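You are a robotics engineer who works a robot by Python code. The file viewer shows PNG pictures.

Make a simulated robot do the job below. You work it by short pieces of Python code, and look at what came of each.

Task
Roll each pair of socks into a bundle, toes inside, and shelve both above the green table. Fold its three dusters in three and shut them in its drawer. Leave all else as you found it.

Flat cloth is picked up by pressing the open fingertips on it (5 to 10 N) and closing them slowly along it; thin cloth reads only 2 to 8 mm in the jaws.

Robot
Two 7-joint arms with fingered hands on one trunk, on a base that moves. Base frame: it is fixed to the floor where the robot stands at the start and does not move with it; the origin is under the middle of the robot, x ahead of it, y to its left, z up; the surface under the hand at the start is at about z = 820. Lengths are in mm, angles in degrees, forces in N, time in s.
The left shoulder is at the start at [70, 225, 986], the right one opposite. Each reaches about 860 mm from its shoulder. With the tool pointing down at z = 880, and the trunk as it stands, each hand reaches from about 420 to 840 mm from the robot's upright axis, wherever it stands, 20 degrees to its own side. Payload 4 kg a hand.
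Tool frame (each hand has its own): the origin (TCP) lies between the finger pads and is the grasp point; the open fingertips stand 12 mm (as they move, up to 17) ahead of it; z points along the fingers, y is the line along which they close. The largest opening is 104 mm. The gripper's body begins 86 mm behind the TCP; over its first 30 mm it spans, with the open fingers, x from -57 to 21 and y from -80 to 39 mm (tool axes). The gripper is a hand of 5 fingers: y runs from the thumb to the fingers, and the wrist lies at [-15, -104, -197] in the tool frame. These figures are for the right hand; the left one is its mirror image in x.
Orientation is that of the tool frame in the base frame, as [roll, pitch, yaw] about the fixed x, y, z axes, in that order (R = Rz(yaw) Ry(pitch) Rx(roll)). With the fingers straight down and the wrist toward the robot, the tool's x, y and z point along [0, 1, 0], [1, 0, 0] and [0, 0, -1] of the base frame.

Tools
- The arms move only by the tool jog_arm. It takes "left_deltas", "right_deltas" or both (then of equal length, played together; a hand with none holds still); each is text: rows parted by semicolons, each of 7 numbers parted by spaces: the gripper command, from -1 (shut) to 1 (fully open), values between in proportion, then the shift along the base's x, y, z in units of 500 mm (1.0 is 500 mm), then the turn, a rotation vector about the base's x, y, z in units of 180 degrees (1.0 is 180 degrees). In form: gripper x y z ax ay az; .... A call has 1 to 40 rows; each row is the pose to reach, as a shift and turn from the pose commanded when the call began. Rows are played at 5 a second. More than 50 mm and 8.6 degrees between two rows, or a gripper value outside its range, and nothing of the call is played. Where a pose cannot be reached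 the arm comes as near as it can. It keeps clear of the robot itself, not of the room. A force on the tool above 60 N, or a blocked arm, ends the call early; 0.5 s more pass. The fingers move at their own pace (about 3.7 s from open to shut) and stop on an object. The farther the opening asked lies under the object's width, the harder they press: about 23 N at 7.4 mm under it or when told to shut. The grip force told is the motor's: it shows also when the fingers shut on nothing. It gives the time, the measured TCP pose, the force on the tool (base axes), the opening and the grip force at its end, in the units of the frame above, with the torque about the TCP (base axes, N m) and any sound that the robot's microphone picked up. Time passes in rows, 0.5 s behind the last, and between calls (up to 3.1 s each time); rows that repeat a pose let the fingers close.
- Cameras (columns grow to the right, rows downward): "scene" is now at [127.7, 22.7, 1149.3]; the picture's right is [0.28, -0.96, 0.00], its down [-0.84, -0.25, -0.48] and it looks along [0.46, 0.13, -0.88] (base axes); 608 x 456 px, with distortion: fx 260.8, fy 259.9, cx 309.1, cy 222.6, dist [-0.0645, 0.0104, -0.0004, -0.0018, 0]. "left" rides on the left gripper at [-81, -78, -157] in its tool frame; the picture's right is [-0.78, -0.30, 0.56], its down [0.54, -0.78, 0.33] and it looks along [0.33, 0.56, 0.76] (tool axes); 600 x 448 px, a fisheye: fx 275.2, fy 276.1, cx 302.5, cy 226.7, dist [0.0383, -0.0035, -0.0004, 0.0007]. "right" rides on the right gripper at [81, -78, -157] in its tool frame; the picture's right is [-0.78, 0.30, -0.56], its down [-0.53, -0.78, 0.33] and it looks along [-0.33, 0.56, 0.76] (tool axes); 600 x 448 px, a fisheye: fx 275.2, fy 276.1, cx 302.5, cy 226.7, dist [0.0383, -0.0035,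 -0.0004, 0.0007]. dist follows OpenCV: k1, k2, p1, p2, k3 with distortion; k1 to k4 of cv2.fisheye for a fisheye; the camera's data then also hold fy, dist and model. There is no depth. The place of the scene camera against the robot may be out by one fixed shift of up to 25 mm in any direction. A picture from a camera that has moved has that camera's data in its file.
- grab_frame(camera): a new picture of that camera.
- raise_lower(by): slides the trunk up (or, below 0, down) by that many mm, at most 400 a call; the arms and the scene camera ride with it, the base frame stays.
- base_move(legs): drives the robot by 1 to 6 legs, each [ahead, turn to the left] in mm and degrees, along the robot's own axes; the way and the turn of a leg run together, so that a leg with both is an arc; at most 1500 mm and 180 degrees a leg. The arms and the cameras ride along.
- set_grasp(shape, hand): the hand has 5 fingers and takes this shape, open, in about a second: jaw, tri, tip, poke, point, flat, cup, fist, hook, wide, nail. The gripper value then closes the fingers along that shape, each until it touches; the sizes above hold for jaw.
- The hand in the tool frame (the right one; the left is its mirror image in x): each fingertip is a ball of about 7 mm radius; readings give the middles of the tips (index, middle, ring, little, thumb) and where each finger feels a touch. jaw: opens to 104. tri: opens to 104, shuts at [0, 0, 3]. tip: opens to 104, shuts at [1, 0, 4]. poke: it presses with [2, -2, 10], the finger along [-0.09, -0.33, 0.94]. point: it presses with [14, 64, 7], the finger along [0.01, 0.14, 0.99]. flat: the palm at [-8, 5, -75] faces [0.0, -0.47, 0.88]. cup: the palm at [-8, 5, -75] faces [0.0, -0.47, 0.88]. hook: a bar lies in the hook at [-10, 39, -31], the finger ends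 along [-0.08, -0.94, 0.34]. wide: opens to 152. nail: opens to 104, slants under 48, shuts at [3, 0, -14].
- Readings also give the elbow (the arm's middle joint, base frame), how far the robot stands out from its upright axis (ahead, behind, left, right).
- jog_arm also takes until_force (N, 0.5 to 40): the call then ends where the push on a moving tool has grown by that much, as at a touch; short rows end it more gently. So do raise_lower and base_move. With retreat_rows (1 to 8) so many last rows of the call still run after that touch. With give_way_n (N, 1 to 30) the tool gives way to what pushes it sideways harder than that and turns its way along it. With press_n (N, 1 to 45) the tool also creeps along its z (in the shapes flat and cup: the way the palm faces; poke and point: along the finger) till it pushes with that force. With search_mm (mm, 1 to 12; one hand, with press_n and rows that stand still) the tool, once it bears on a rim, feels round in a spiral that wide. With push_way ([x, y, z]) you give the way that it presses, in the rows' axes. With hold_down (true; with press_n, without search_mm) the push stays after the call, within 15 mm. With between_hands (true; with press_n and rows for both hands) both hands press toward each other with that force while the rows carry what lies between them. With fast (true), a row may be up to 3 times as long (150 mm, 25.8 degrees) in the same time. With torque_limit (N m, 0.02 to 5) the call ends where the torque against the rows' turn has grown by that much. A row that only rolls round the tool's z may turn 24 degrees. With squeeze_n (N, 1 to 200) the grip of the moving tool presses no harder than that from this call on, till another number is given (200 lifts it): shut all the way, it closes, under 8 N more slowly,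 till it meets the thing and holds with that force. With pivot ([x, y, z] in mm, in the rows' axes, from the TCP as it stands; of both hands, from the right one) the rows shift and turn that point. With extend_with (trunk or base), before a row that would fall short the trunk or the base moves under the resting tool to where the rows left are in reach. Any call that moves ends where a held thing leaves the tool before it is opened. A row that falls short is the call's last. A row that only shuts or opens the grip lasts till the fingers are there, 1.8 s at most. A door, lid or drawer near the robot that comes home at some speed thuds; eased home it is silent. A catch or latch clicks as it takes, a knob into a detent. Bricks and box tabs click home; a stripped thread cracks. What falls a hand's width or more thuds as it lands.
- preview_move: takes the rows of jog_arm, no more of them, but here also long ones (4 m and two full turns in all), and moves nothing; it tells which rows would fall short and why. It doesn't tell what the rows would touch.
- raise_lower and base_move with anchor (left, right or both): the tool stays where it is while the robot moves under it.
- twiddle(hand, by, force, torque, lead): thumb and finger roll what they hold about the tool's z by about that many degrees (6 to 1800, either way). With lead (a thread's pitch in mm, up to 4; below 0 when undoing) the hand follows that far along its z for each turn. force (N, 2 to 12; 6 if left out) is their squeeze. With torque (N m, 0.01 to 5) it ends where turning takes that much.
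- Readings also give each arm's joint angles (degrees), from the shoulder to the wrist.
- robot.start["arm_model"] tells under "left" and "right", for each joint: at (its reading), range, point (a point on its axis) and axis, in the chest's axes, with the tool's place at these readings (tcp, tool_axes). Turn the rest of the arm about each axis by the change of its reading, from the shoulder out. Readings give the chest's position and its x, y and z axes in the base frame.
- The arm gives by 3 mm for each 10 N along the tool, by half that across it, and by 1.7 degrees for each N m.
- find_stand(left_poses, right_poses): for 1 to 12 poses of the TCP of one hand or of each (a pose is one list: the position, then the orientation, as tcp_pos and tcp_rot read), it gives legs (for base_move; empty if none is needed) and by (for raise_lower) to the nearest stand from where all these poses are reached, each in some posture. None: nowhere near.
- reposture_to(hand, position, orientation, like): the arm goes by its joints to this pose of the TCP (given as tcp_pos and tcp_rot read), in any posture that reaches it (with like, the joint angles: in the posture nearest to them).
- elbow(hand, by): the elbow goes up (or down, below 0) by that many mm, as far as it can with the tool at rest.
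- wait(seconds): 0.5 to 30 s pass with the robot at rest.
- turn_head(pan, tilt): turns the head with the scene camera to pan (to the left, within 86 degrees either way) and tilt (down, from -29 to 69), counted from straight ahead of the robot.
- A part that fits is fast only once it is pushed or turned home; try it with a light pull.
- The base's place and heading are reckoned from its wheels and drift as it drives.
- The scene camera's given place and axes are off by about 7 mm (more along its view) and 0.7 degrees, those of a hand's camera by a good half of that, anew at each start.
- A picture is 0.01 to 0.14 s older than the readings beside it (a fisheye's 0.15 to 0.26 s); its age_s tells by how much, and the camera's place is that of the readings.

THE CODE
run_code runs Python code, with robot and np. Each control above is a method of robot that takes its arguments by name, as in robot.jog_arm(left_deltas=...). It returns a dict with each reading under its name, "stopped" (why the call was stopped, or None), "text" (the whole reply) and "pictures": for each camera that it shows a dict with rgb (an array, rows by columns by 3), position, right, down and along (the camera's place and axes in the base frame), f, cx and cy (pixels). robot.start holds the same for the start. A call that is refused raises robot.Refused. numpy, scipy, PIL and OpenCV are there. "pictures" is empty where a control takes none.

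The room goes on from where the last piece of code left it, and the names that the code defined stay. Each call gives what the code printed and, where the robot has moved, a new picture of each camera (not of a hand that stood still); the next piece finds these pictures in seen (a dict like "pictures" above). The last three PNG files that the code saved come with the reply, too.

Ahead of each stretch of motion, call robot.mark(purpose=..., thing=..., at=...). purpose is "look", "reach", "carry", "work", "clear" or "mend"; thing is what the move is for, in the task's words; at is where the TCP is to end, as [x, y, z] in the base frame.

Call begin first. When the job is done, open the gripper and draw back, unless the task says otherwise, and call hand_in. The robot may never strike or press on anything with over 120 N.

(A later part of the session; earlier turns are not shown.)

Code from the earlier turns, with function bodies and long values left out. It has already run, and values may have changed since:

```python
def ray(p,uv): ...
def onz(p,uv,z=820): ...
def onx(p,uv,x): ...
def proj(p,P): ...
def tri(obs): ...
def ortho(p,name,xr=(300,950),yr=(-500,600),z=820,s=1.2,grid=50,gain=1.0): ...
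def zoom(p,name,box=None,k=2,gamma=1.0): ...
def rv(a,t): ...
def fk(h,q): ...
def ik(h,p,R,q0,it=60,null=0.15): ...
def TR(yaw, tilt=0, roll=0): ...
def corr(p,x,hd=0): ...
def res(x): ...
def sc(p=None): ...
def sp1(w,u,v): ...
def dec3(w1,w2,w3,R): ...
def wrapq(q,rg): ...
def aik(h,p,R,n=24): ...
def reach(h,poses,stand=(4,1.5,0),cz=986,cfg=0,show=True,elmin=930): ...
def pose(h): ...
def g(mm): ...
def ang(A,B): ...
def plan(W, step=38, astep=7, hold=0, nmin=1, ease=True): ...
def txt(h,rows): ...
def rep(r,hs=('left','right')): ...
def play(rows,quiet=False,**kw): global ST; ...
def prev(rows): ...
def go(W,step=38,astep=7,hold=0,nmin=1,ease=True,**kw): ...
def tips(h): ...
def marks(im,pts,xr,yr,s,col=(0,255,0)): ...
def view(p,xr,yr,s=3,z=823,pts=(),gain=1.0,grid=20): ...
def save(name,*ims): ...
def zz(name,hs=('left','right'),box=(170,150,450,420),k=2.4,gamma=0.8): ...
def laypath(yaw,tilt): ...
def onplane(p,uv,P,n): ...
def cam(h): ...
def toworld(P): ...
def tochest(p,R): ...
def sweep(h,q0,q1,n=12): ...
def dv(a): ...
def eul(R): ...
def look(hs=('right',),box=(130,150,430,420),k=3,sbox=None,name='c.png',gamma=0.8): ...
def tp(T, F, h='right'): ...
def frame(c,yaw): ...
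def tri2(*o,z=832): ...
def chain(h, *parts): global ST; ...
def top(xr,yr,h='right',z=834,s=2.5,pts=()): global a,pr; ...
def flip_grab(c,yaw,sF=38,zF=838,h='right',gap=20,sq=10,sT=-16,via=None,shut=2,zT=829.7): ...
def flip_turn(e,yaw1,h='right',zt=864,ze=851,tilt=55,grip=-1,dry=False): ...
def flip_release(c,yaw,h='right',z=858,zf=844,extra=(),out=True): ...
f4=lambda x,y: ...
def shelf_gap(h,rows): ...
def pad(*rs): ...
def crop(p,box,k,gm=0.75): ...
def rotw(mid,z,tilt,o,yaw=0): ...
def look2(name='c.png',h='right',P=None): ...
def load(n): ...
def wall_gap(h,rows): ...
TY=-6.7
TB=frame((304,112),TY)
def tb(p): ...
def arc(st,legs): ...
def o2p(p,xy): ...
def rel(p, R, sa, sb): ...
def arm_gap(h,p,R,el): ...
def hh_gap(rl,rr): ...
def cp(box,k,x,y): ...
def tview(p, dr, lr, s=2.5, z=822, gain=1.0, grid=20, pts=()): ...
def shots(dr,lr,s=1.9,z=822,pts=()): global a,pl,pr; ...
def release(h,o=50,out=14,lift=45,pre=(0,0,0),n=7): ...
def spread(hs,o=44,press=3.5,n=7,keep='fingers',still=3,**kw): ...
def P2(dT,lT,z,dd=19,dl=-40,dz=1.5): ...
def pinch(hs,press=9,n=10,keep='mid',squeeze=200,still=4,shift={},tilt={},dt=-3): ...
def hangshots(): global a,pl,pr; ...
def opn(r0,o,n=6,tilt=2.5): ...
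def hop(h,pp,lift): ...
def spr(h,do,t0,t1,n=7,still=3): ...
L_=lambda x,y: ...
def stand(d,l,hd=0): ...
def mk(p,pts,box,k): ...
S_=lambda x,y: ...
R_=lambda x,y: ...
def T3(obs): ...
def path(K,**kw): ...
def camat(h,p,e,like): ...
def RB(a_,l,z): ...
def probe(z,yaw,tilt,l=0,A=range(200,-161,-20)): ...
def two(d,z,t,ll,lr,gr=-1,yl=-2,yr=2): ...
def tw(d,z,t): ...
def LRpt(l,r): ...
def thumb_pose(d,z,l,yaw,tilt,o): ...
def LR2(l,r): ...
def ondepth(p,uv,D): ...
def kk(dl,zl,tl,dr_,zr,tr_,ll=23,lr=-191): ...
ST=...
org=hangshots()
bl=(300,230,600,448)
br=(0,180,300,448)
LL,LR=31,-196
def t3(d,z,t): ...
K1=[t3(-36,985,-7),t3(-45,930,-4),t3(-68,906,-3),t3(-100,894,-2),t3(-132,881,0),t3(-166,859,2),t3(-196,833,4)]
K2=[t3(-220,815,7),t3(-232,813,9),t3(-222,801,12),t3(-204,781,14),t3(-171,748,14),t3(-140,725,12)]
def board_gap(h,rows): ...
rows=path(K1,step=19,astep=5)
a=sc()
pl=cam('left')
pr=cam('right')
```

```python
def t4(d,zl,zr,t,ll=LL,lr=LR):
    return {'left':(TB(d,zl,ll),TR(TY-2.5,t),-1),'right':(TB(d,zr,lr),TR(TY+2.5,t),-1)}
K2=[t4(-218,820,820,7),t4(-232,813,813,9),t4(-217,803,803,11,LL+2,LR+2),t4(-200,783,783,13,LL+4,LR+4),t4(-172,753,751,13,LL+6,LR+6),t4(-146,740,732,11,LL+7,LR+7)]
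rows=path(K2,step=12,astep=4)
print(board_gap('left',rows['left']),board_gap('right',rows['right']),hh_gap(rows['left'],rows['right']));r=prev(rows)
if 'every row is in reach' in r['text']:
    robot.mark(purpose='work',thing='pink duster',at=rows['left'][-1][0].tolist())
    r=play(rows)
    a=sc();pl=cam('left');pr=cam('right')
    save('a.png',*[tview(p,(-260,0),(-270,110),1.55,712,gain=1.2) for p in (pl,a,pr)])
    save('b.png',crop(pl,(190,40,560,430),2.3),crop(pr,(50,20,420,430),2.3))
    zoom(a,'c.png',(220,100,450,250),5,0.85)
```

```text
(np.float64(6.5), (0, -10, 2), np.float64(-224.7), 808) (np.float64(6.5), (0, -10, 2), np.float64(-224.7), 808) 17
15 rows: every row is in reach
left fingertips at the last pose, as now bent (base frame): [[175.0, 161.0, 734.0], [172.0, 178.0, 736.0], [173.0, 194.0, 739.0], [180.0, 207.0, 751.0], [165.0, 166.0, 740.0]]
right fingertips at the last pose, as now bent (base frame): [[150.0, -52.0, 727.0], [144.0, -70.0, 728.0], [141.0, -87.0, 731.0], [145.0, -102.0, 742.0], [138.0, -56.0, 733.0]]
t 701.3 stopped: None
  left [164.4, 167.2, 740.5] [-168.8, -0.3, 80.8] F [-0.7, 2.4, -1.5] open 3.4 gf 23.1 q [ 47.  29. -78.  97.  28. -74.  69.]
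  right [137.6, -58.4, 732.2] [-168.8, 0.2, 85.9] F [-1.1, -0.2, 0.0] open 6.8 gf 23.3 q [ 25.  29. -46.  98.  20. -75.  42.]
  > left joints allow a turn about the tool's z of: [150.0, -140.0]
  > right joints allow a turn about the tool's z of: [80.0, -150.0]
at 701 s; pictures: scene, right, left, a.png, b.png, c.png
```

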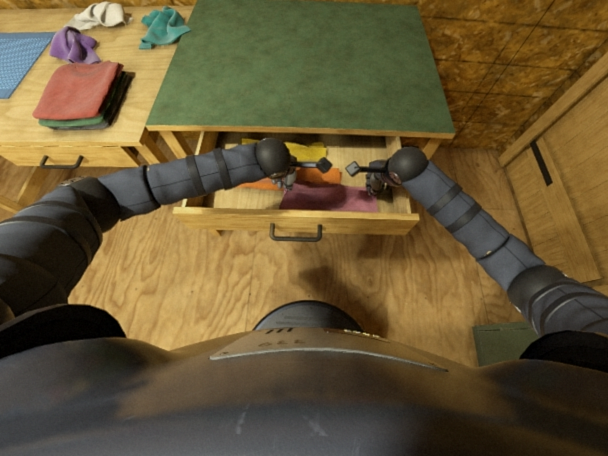

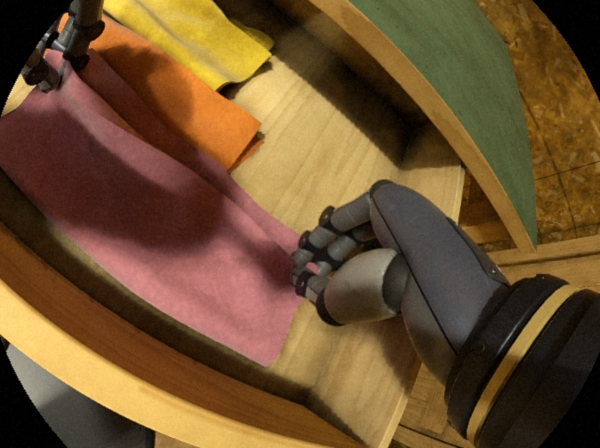

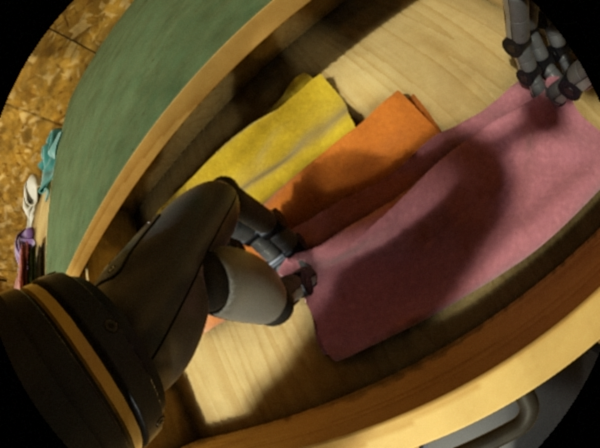

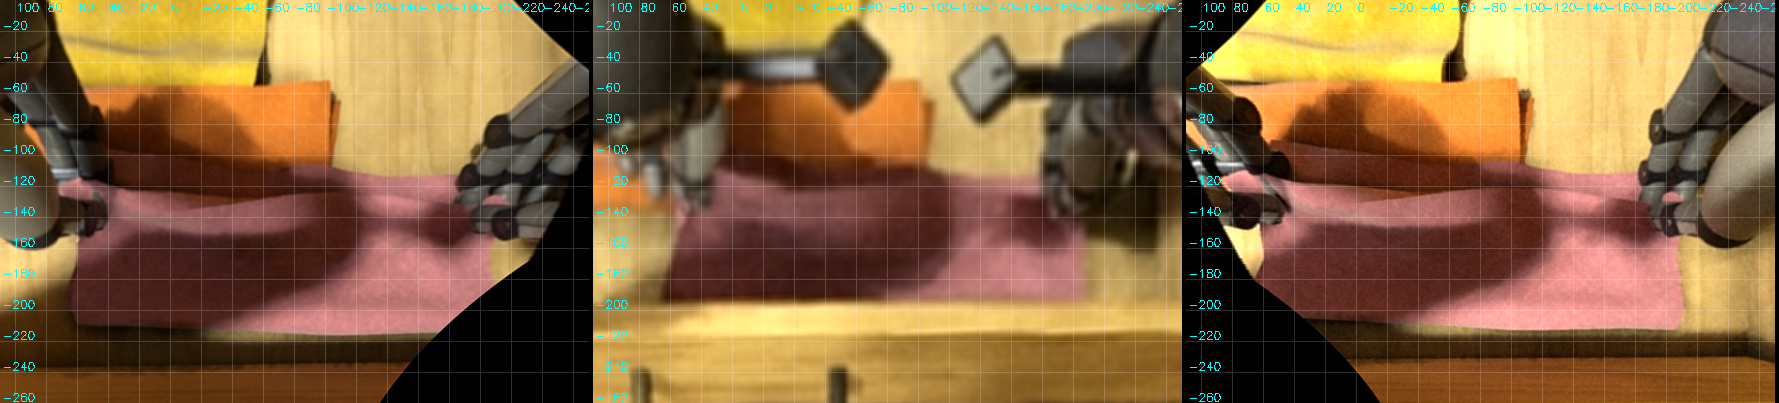

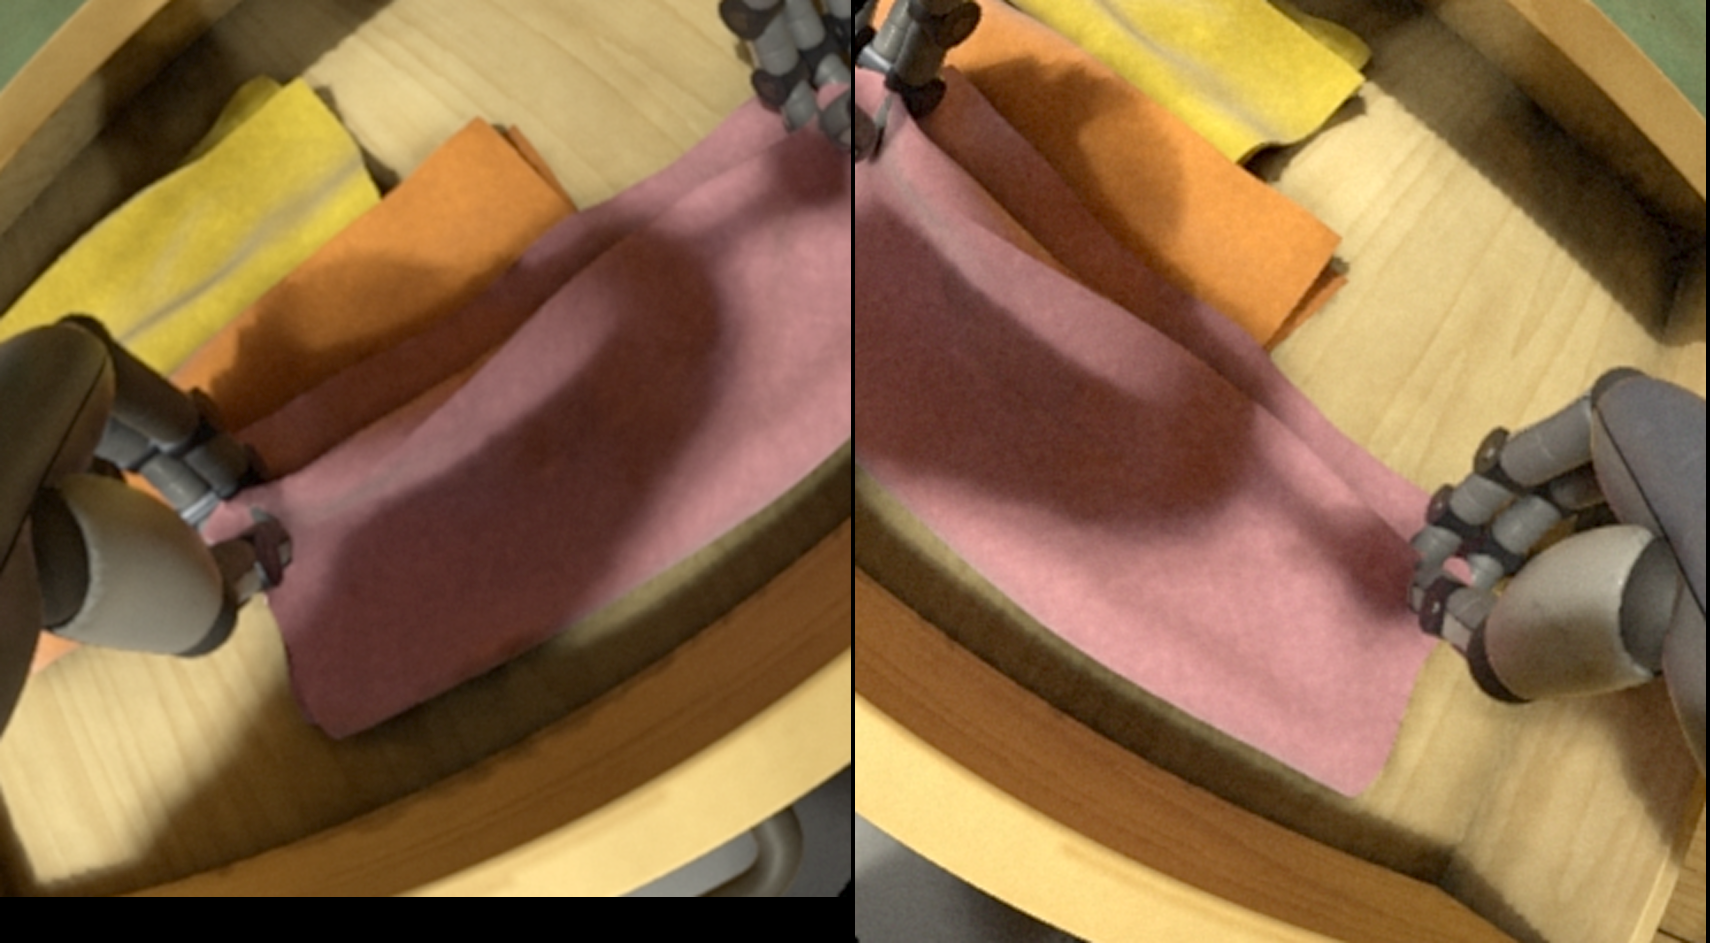

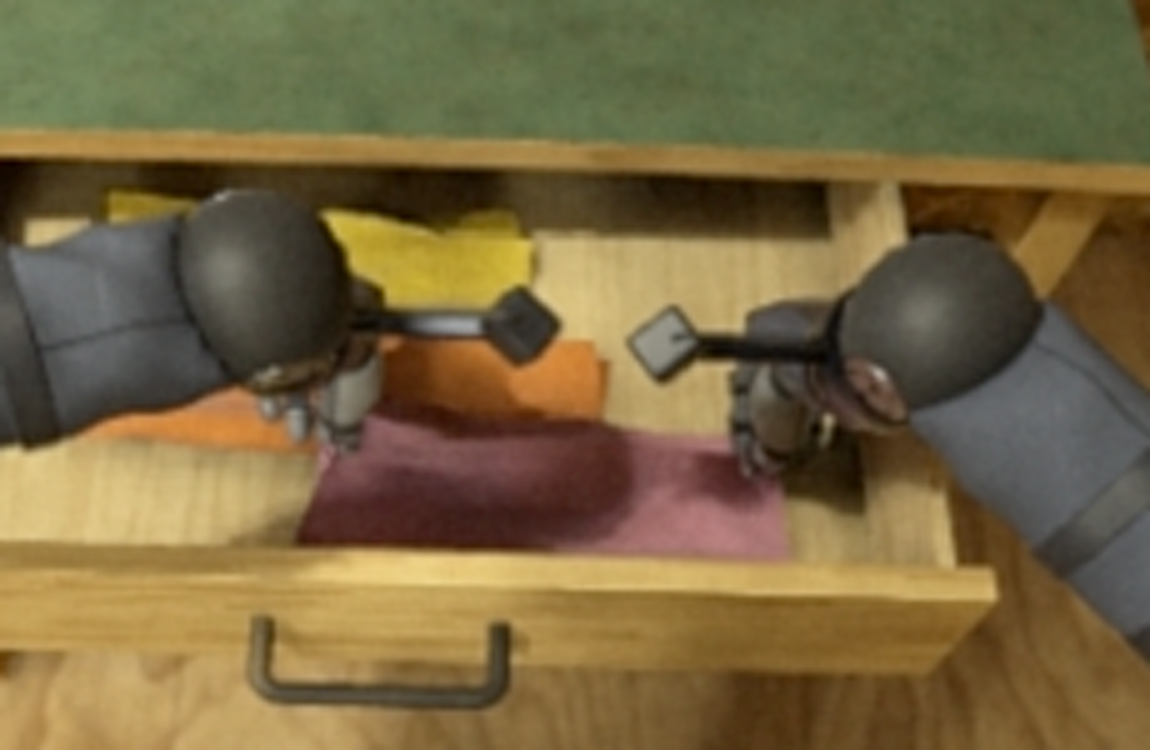

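```python
def hk(h,d,z,t,o):
    l={'left':LL+8,'right':LR+9}[h];y={'left':-2.5,'right':2.5}[h]
    return (TB(d,z,l),TR(TY+y,t),-1 if o is None else g(o))
D={'left':(-125,731.5),'right':(-133,720)};rows={}
for h,(d,z) in D.items():
    rows[h]=chain(h,([hk(h,d-6,z+4,10,None),hk(h,d,z,9,None)],dict(nmin=4,step=8)),
      ([hk(h,d+16,z+1.5,2,30)],dict(nmin=6,ease=False)),
      ([hk(h,d+25,z+12,0,32),hk(h,d+22,z+40,0,34),hk(h,d+10,800,-3,36)],dict(nmin=7,step=16)))
print({h:len(v) for h,v in rows.items()});rl,rr=pad(rows['left'],rows['right']);rows={'left':rl,'right':rr}
print(board_gap('left',rl),board_gap('right',rr),hh_gap(rl,rr));r=prev(rows)
if 'every row is in reach' in r['text']:
    robot.mark(purpose='clear',thing='pink duster',at=rl[-1][0].tolist())
    r=play(rows)
    a=sc();pl=cam('left');pr=cam('right')
    save('a.png',*[tview(p,(-260,0),(-270,110),1.55,712,gain=1.2) for p in (pl,a,pr)])
    save('b.png',crop(pl,(190,40,580,448),2.2),crop(pr,(20,20,420,448),2.2))
    zoom(a,'c.png',(200,100,450,250),5,0.85)
```

```text
{'left': 18, 'right': 17}
(np.float64(53.1), (0, -38, -72), np.float64(-142.5), 740) (np.float64(21.9), (-40, 30, -50), np.float64(-144.0), 730) 17
18 rows: every row is in reach
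left fingertips at the last pose, as now bent (base frame): [[206.0, 158.0, 796.0], [203.0, 174.0, 797.0], [203.0, 191.0, 800.0], [207.0, 205.0, 812.0], [195.0, 163.0, 800.0]]
right fingertips at the last pose, as now bent (base frame): [[173.0, -53.0, 798.0], [167.0, -71.0, 797.0], [164.0, -88.0, 800.0], [165.0, -103.0, 812.0], [160.0, -57.0, 801.0]]
t 705.2 stopped: None
  left [193.7, 164.2, 799.6] [177.0, 0.0, 80.6] F [1.1, 1.2, -0.4] open 35.7 gf 0.1 q [ 48.  32. -77. 106.  15. -75.  74.]
  right [159.7, -59.8, 799.3] [177.2, -0.2, 85.5] F [1.2, 0.0, -2.3] open 34.6 gf 0.0 q [ 23.  32. -44. 110.  12. -73.  47.]
  > left joints allow a turn about the tool's z of: [220.0, -60.0]
  > right joints allow a turn about the tool's z of: [80.0, -220.0]
at 705 s; pictures: scene, right, left, a.png, b.png, c.png
```

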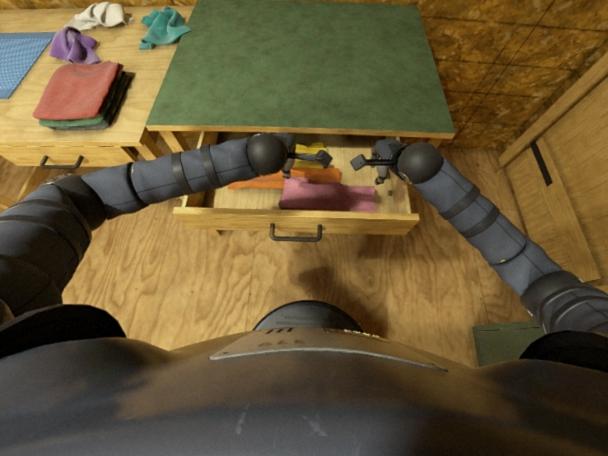

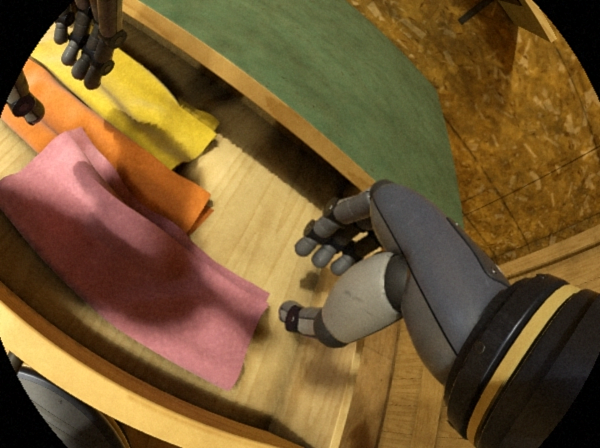

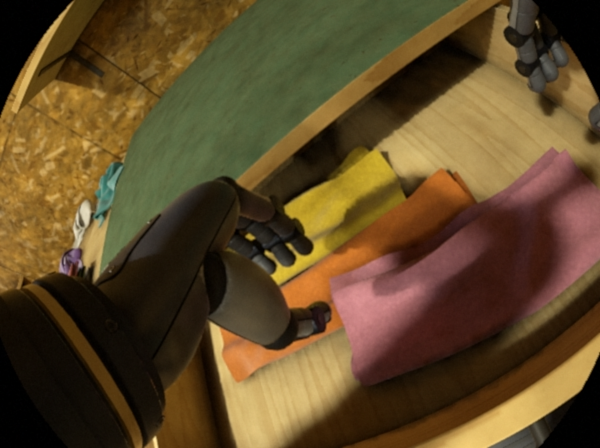

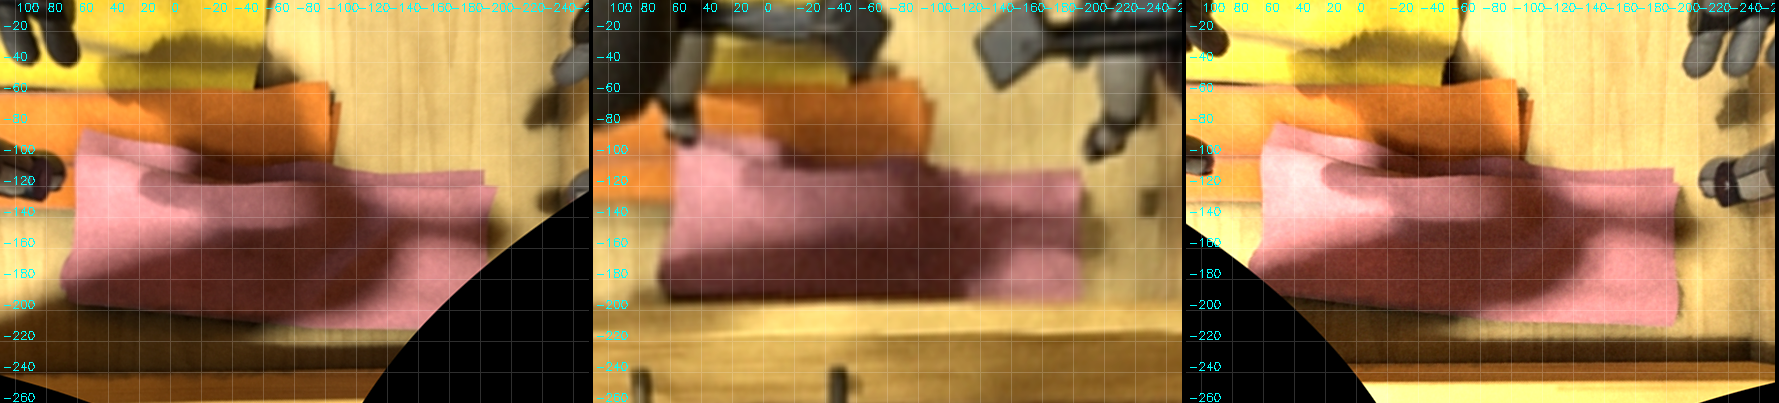

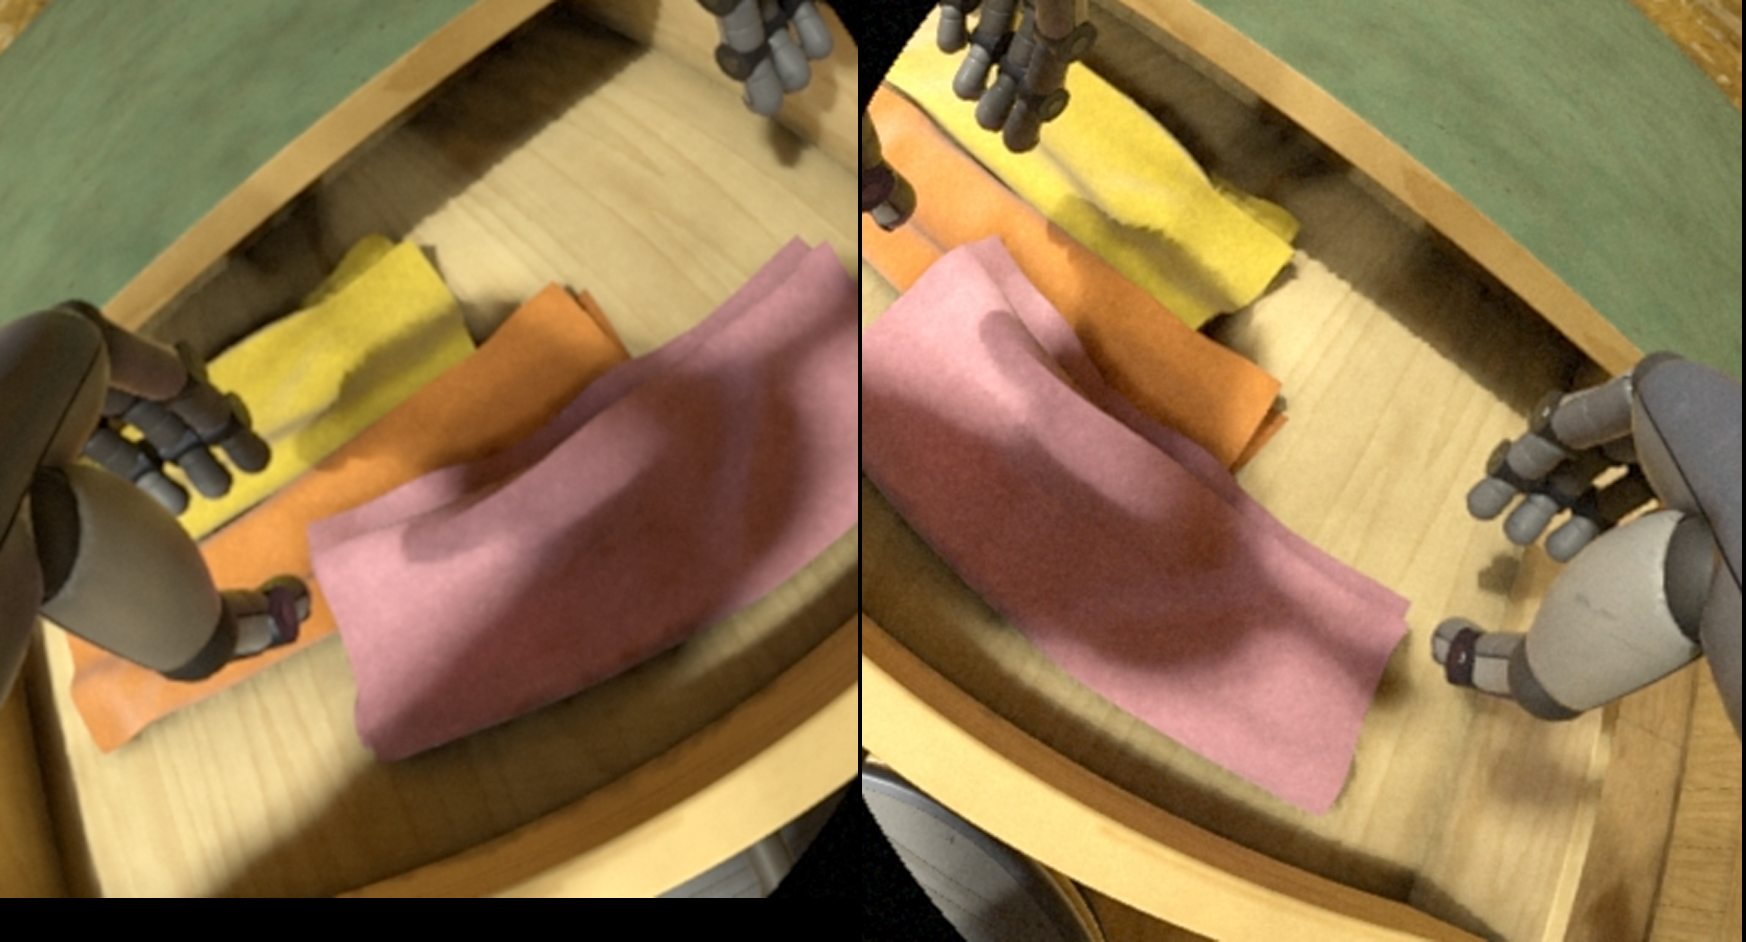

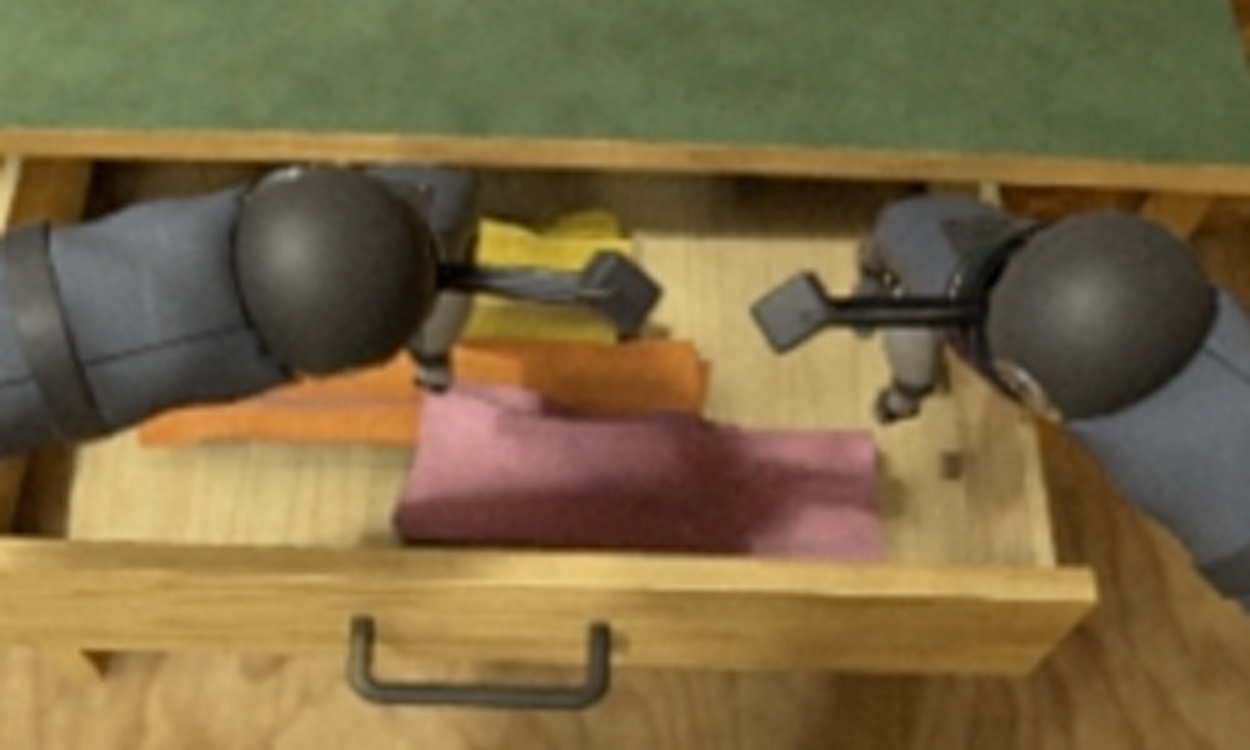

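```python
bl=(190,40,580,448);br=(20,20,420,448);off=862
def L2(l,r,s=None):
    o=[(pl,cp(bl,2.2,*l)),(pr,cp(br,2.2,r[0]-off,r[1]))]
    if s: o.append((a,cp((200,100),5,*s)))
    return T3(o)
print('hem right');L2((798,238),(1410,602))
print('crease right');L2((829,243),(1406,626))
print('hem left');L2((310,524),(998,238))
print('crease left');L2((314,556),(958,248))
print('fold1 left');T3([(pl,cp(bl,2.2,385,758)),(a,cp((200,100),5,396,535))])
print('fold1 right',tb(onz(pr,np.array([cp(br,2.2,1322-off,812)]),706)[0]))
save('a.png',crop(pr,(170,230,300,400),6,0.7),crop(pl,(310,255,440,395),6,0.6))
save('b.png',crop(pl,(470,130,600,290),6,0.7),crop(pr,(0,110,150,260),6,0.7))
```

```text
hem right
[-106.9 -206.5] 705 [1.3, 1.3]
crease right
[-125.9 -201. ] 726 [1.0, 1.0]
hem left
[-71.2  62.2] 693 [2.2, 2.2]
crease left
[-98.3  58. ] 714 [1.1, 1.1]
fold1 left
[-192.8   63.1] 719 [1.9, 1.9]
fold1 right [-208.3 -206.1]
at 705 s; pictures: a.png, b.png
```

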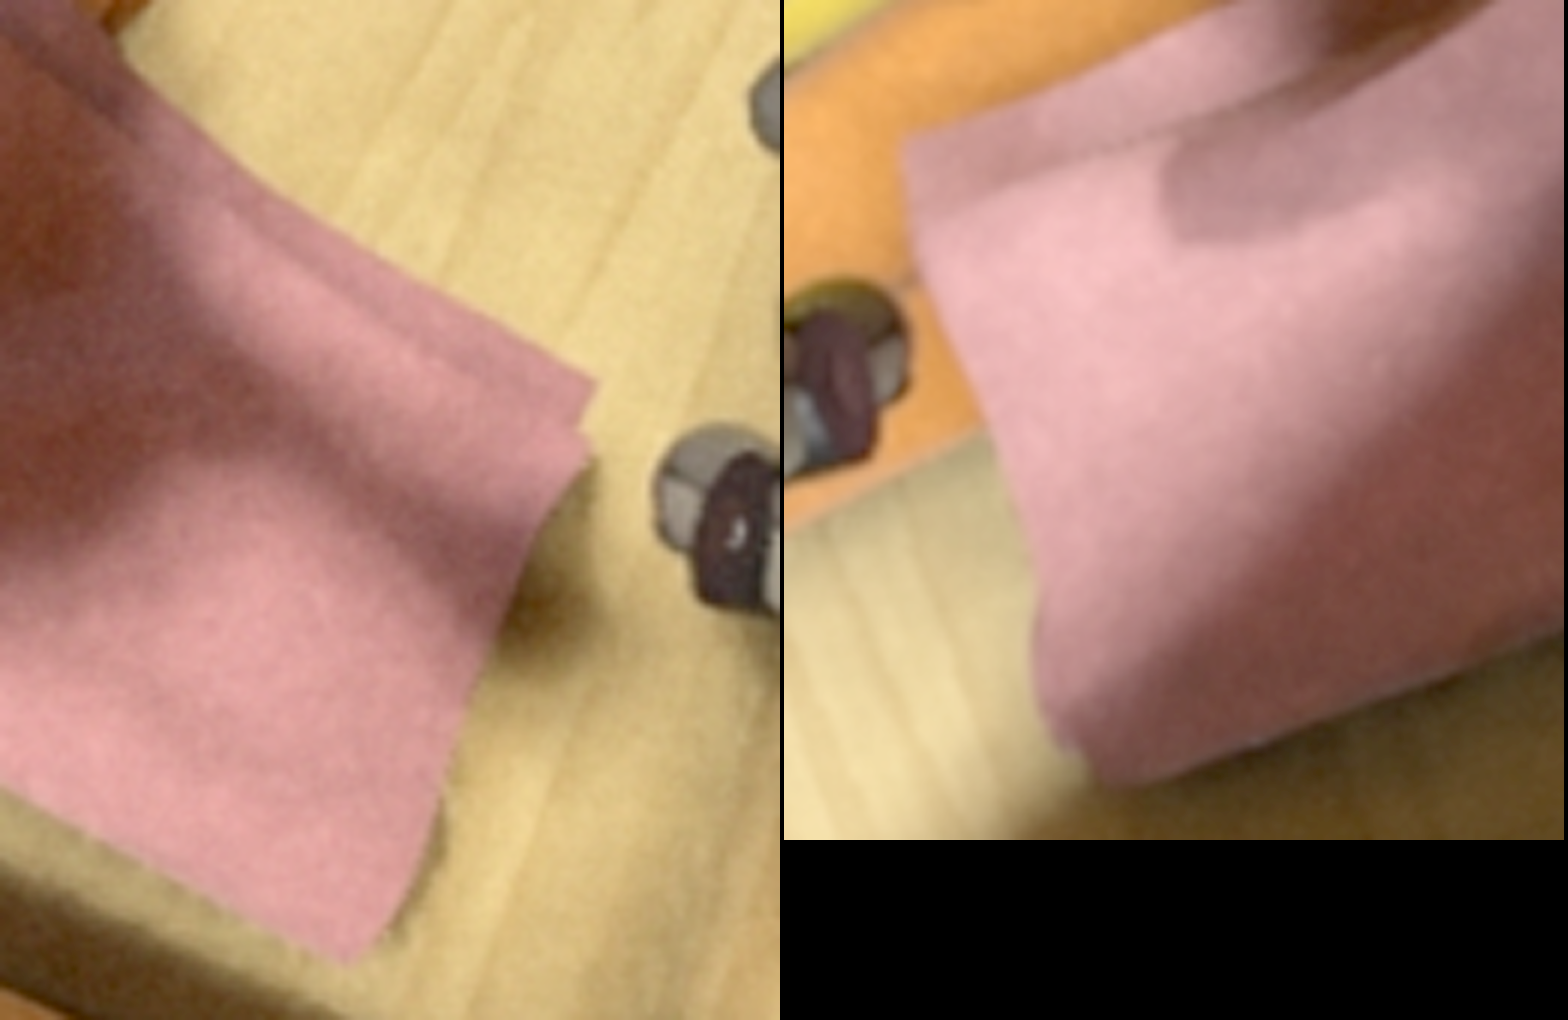

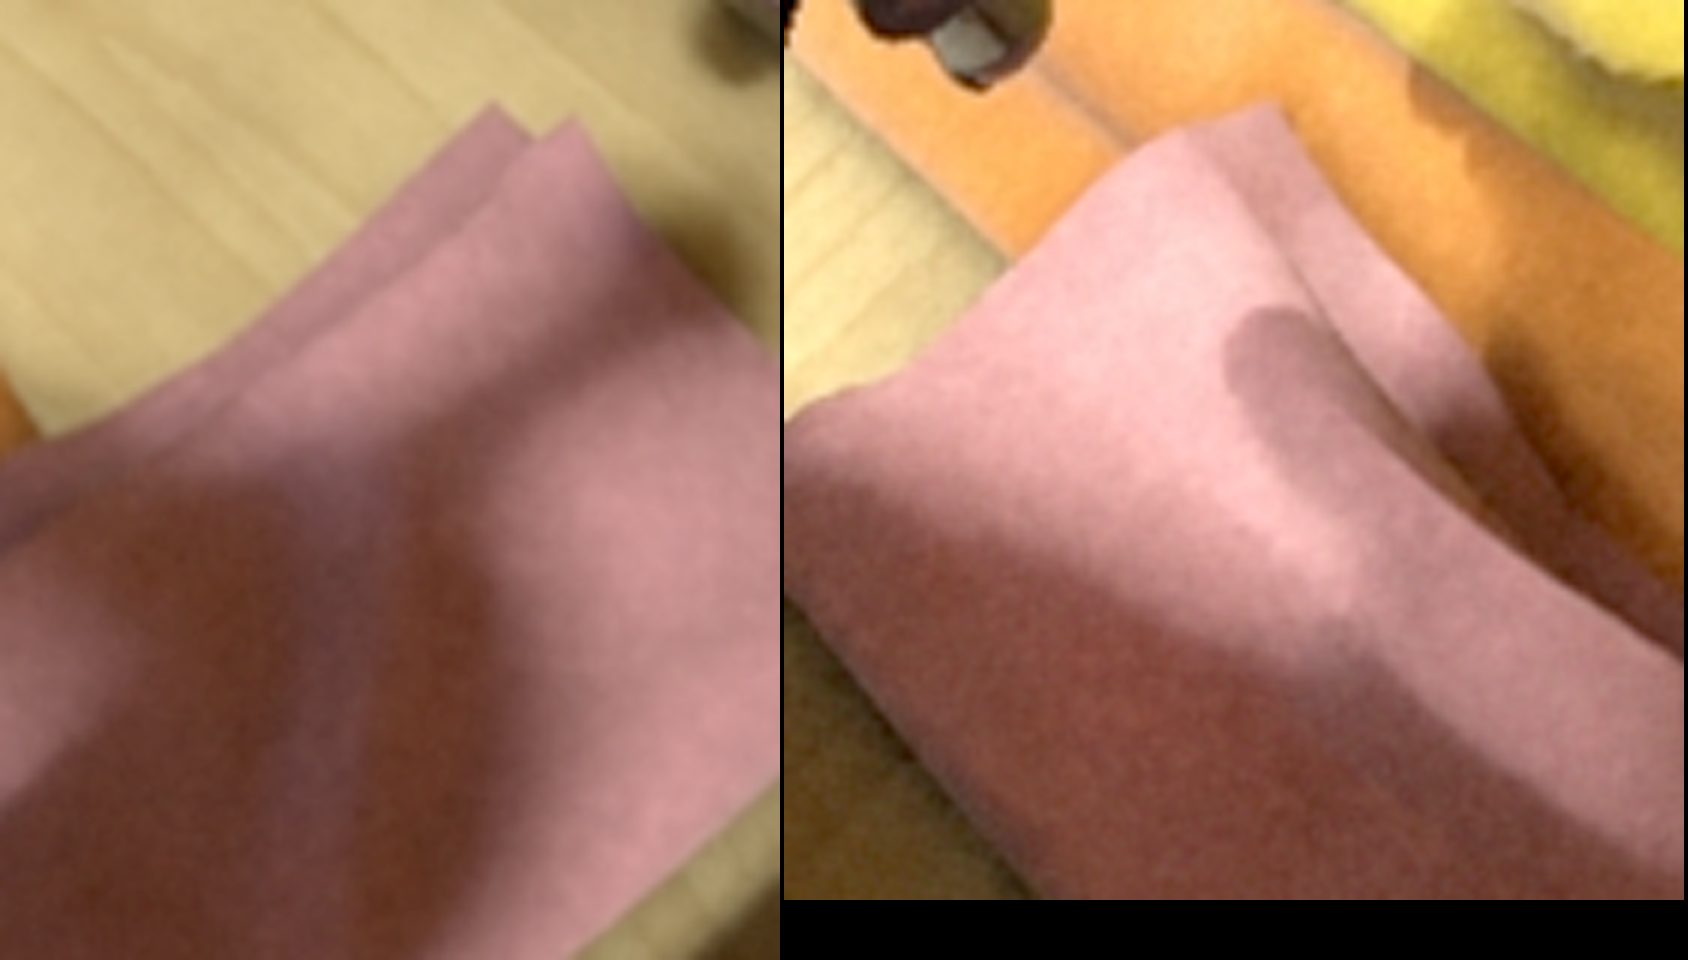

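```python
RH=TR(TY,-50);grasp=TB(-286,741.6,3);pre_=grasp-RH[:,2]*20
def rk(d,z,l,t,o): return (TB(d,z,l),TR(TY+2.5,t),g(o))
rr=chain('right',([rk(-146,772,-172,5,22),rk(-163,738,-166,8,12),rk(-162,729,-166,8,10)],dict(step=14,nmin=7)),
  ([rk(-148,726,-166,7,10),rk(-132,724,-166,5,10),rk(-120,723.5,-166,4,10)],dict(step=9,nmin=6)),
  ([rk(-116,745,-166,2,10),rk(-124,800,-178,-3,22),rk(-135,872,-215,-10,40)],dict(step=24,nmin=7)))
rl=chain('left',([(TB(-135,838,46),TR(TY-2,-12),g(36)),(TB(-200,856,58),TR(TY,-32),g(36)),(TB(-262,843,58),TR(TY,-46),g(36)),(TB(-303,792,18),RH,g(36)),(pre_,RH,g(36))],dict(step=17,astep=4)))
print(len(rl),len(rr));rl,rr=pad(rl,rr)
print(board_gap('left',rl),board_gap('right',rr),hh_gap(rl,rr),tb(pre_),pre_[2]);r=prev({'left':rl,'right':rr})
```

```text
20 24
(np.float64(33.9), (0, -10, 2), np.float64(-271.3), 838) (np.float64(27.0), (0, -38, -72), np.float64(-162.0), 729) 19 [-301.3    3. ] 754.4557521937309
24 rows: every row is in reach
left fingertips at the last pose, as now bent (base frame): [[24.0, 142.0, 771.0], [26.0, 159.0, 771.0], [25.0, 176.0, 774.0], [18.0, 191.0, 783.0], [-8.0, 151.0, 733.0]]
right fingertips at the last pose, as now bent (base frame): [[171.0, -81.0, 873.0], [168.0, -98.0, 873.0], [167.0, -115.0, 877.0], [166.0, -129.0, 889.0], [121.0, -85.0, 865.0]]
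at 705 s; pictures: scene
```

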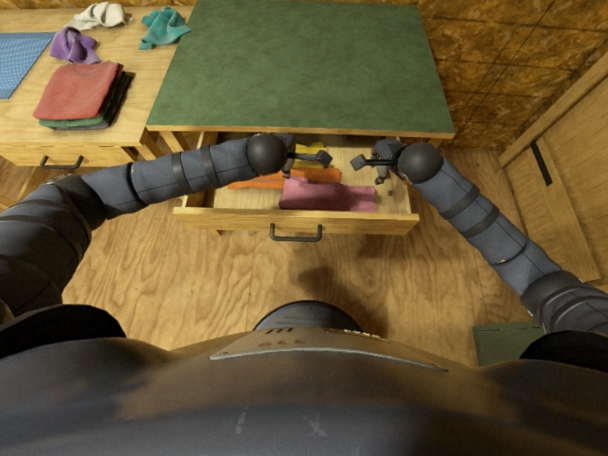

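```python
rr=chain('right',([rk(-146,772,-172,5,22),rk(-163,738,-166,8,12),rk(-162,729,-166,8,10)],dict(step=14,nmin=7)),
  ([rk(-148,726,-166,7,10),rk(-132,724,-166,5,10),rk(-120,723.5,-166,4,10)],dict(step=9,nmin=6)),
  ([rk(-116,745,-166,2,10),rk(-126,812,-182,-3,24)],dict(step=24,nmin=5)))
rl=chain('left',([(TB(-130,832,46),TR(TY-2,-10),g(36)),(TB(-185,854,56),TR(TY,-28),g(36))],dict(step=17,astep=4,nmin=len(rr))))
rl,rr=pad(rl,rr);print(len(rl),board_gap('left',rl),board_gap('right',rr),hh_gap(rl,rr))
robot.mark(purpose='work',thing='pink duster',at=rk(-120,723.5,-166,4,10)[0].tolist())
r=play({'left':rl,'right':rr})
a=sc();pl=cam('left');pr=cam('right')
save('a.png',*[tview(p,(-260,0),(-270,110),1.55,712,gain=1.2) for p in (pl,a,pr)])
save('b.png',crop(pl,(190,100,600,448),2.2),crop(pr,(0,60,400,448),2.2))
zoom(a,'c.png',(200,100,450,250),5,0.85)
```

```text
21 (np.float64(62.1), (0, -24, -22), np.float64(-185.0), 854) (np.float64(27.0), (0, -38, -72), np.float64(-162.0), 729) 13
t 709.8 stopped: None
  left [126.7, 189.3, 854.3] [152.0, 0.3, 83.3] F [4.1, 0.0, -2.6] open 35.7 gf 0.1 q [ 38.  39. -86. 128. -24. -88.  88.]
  right [157.4, -53.9, 812.9] [177.0, 0.3, 86.0] F [0.2, -0.3, -1.4] open 24.7 gf 0.1 q [ 25.  32. -45. 112.  12. -76.  47.]
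  > left joints allow a turn about the tool's z of: [110.0, -80.0]
  > right joints allow a turn about the tool's z of: [80.0, -220.0]
at 710 s; pictures: scene, right, left, a.png, b.png, c.png
```

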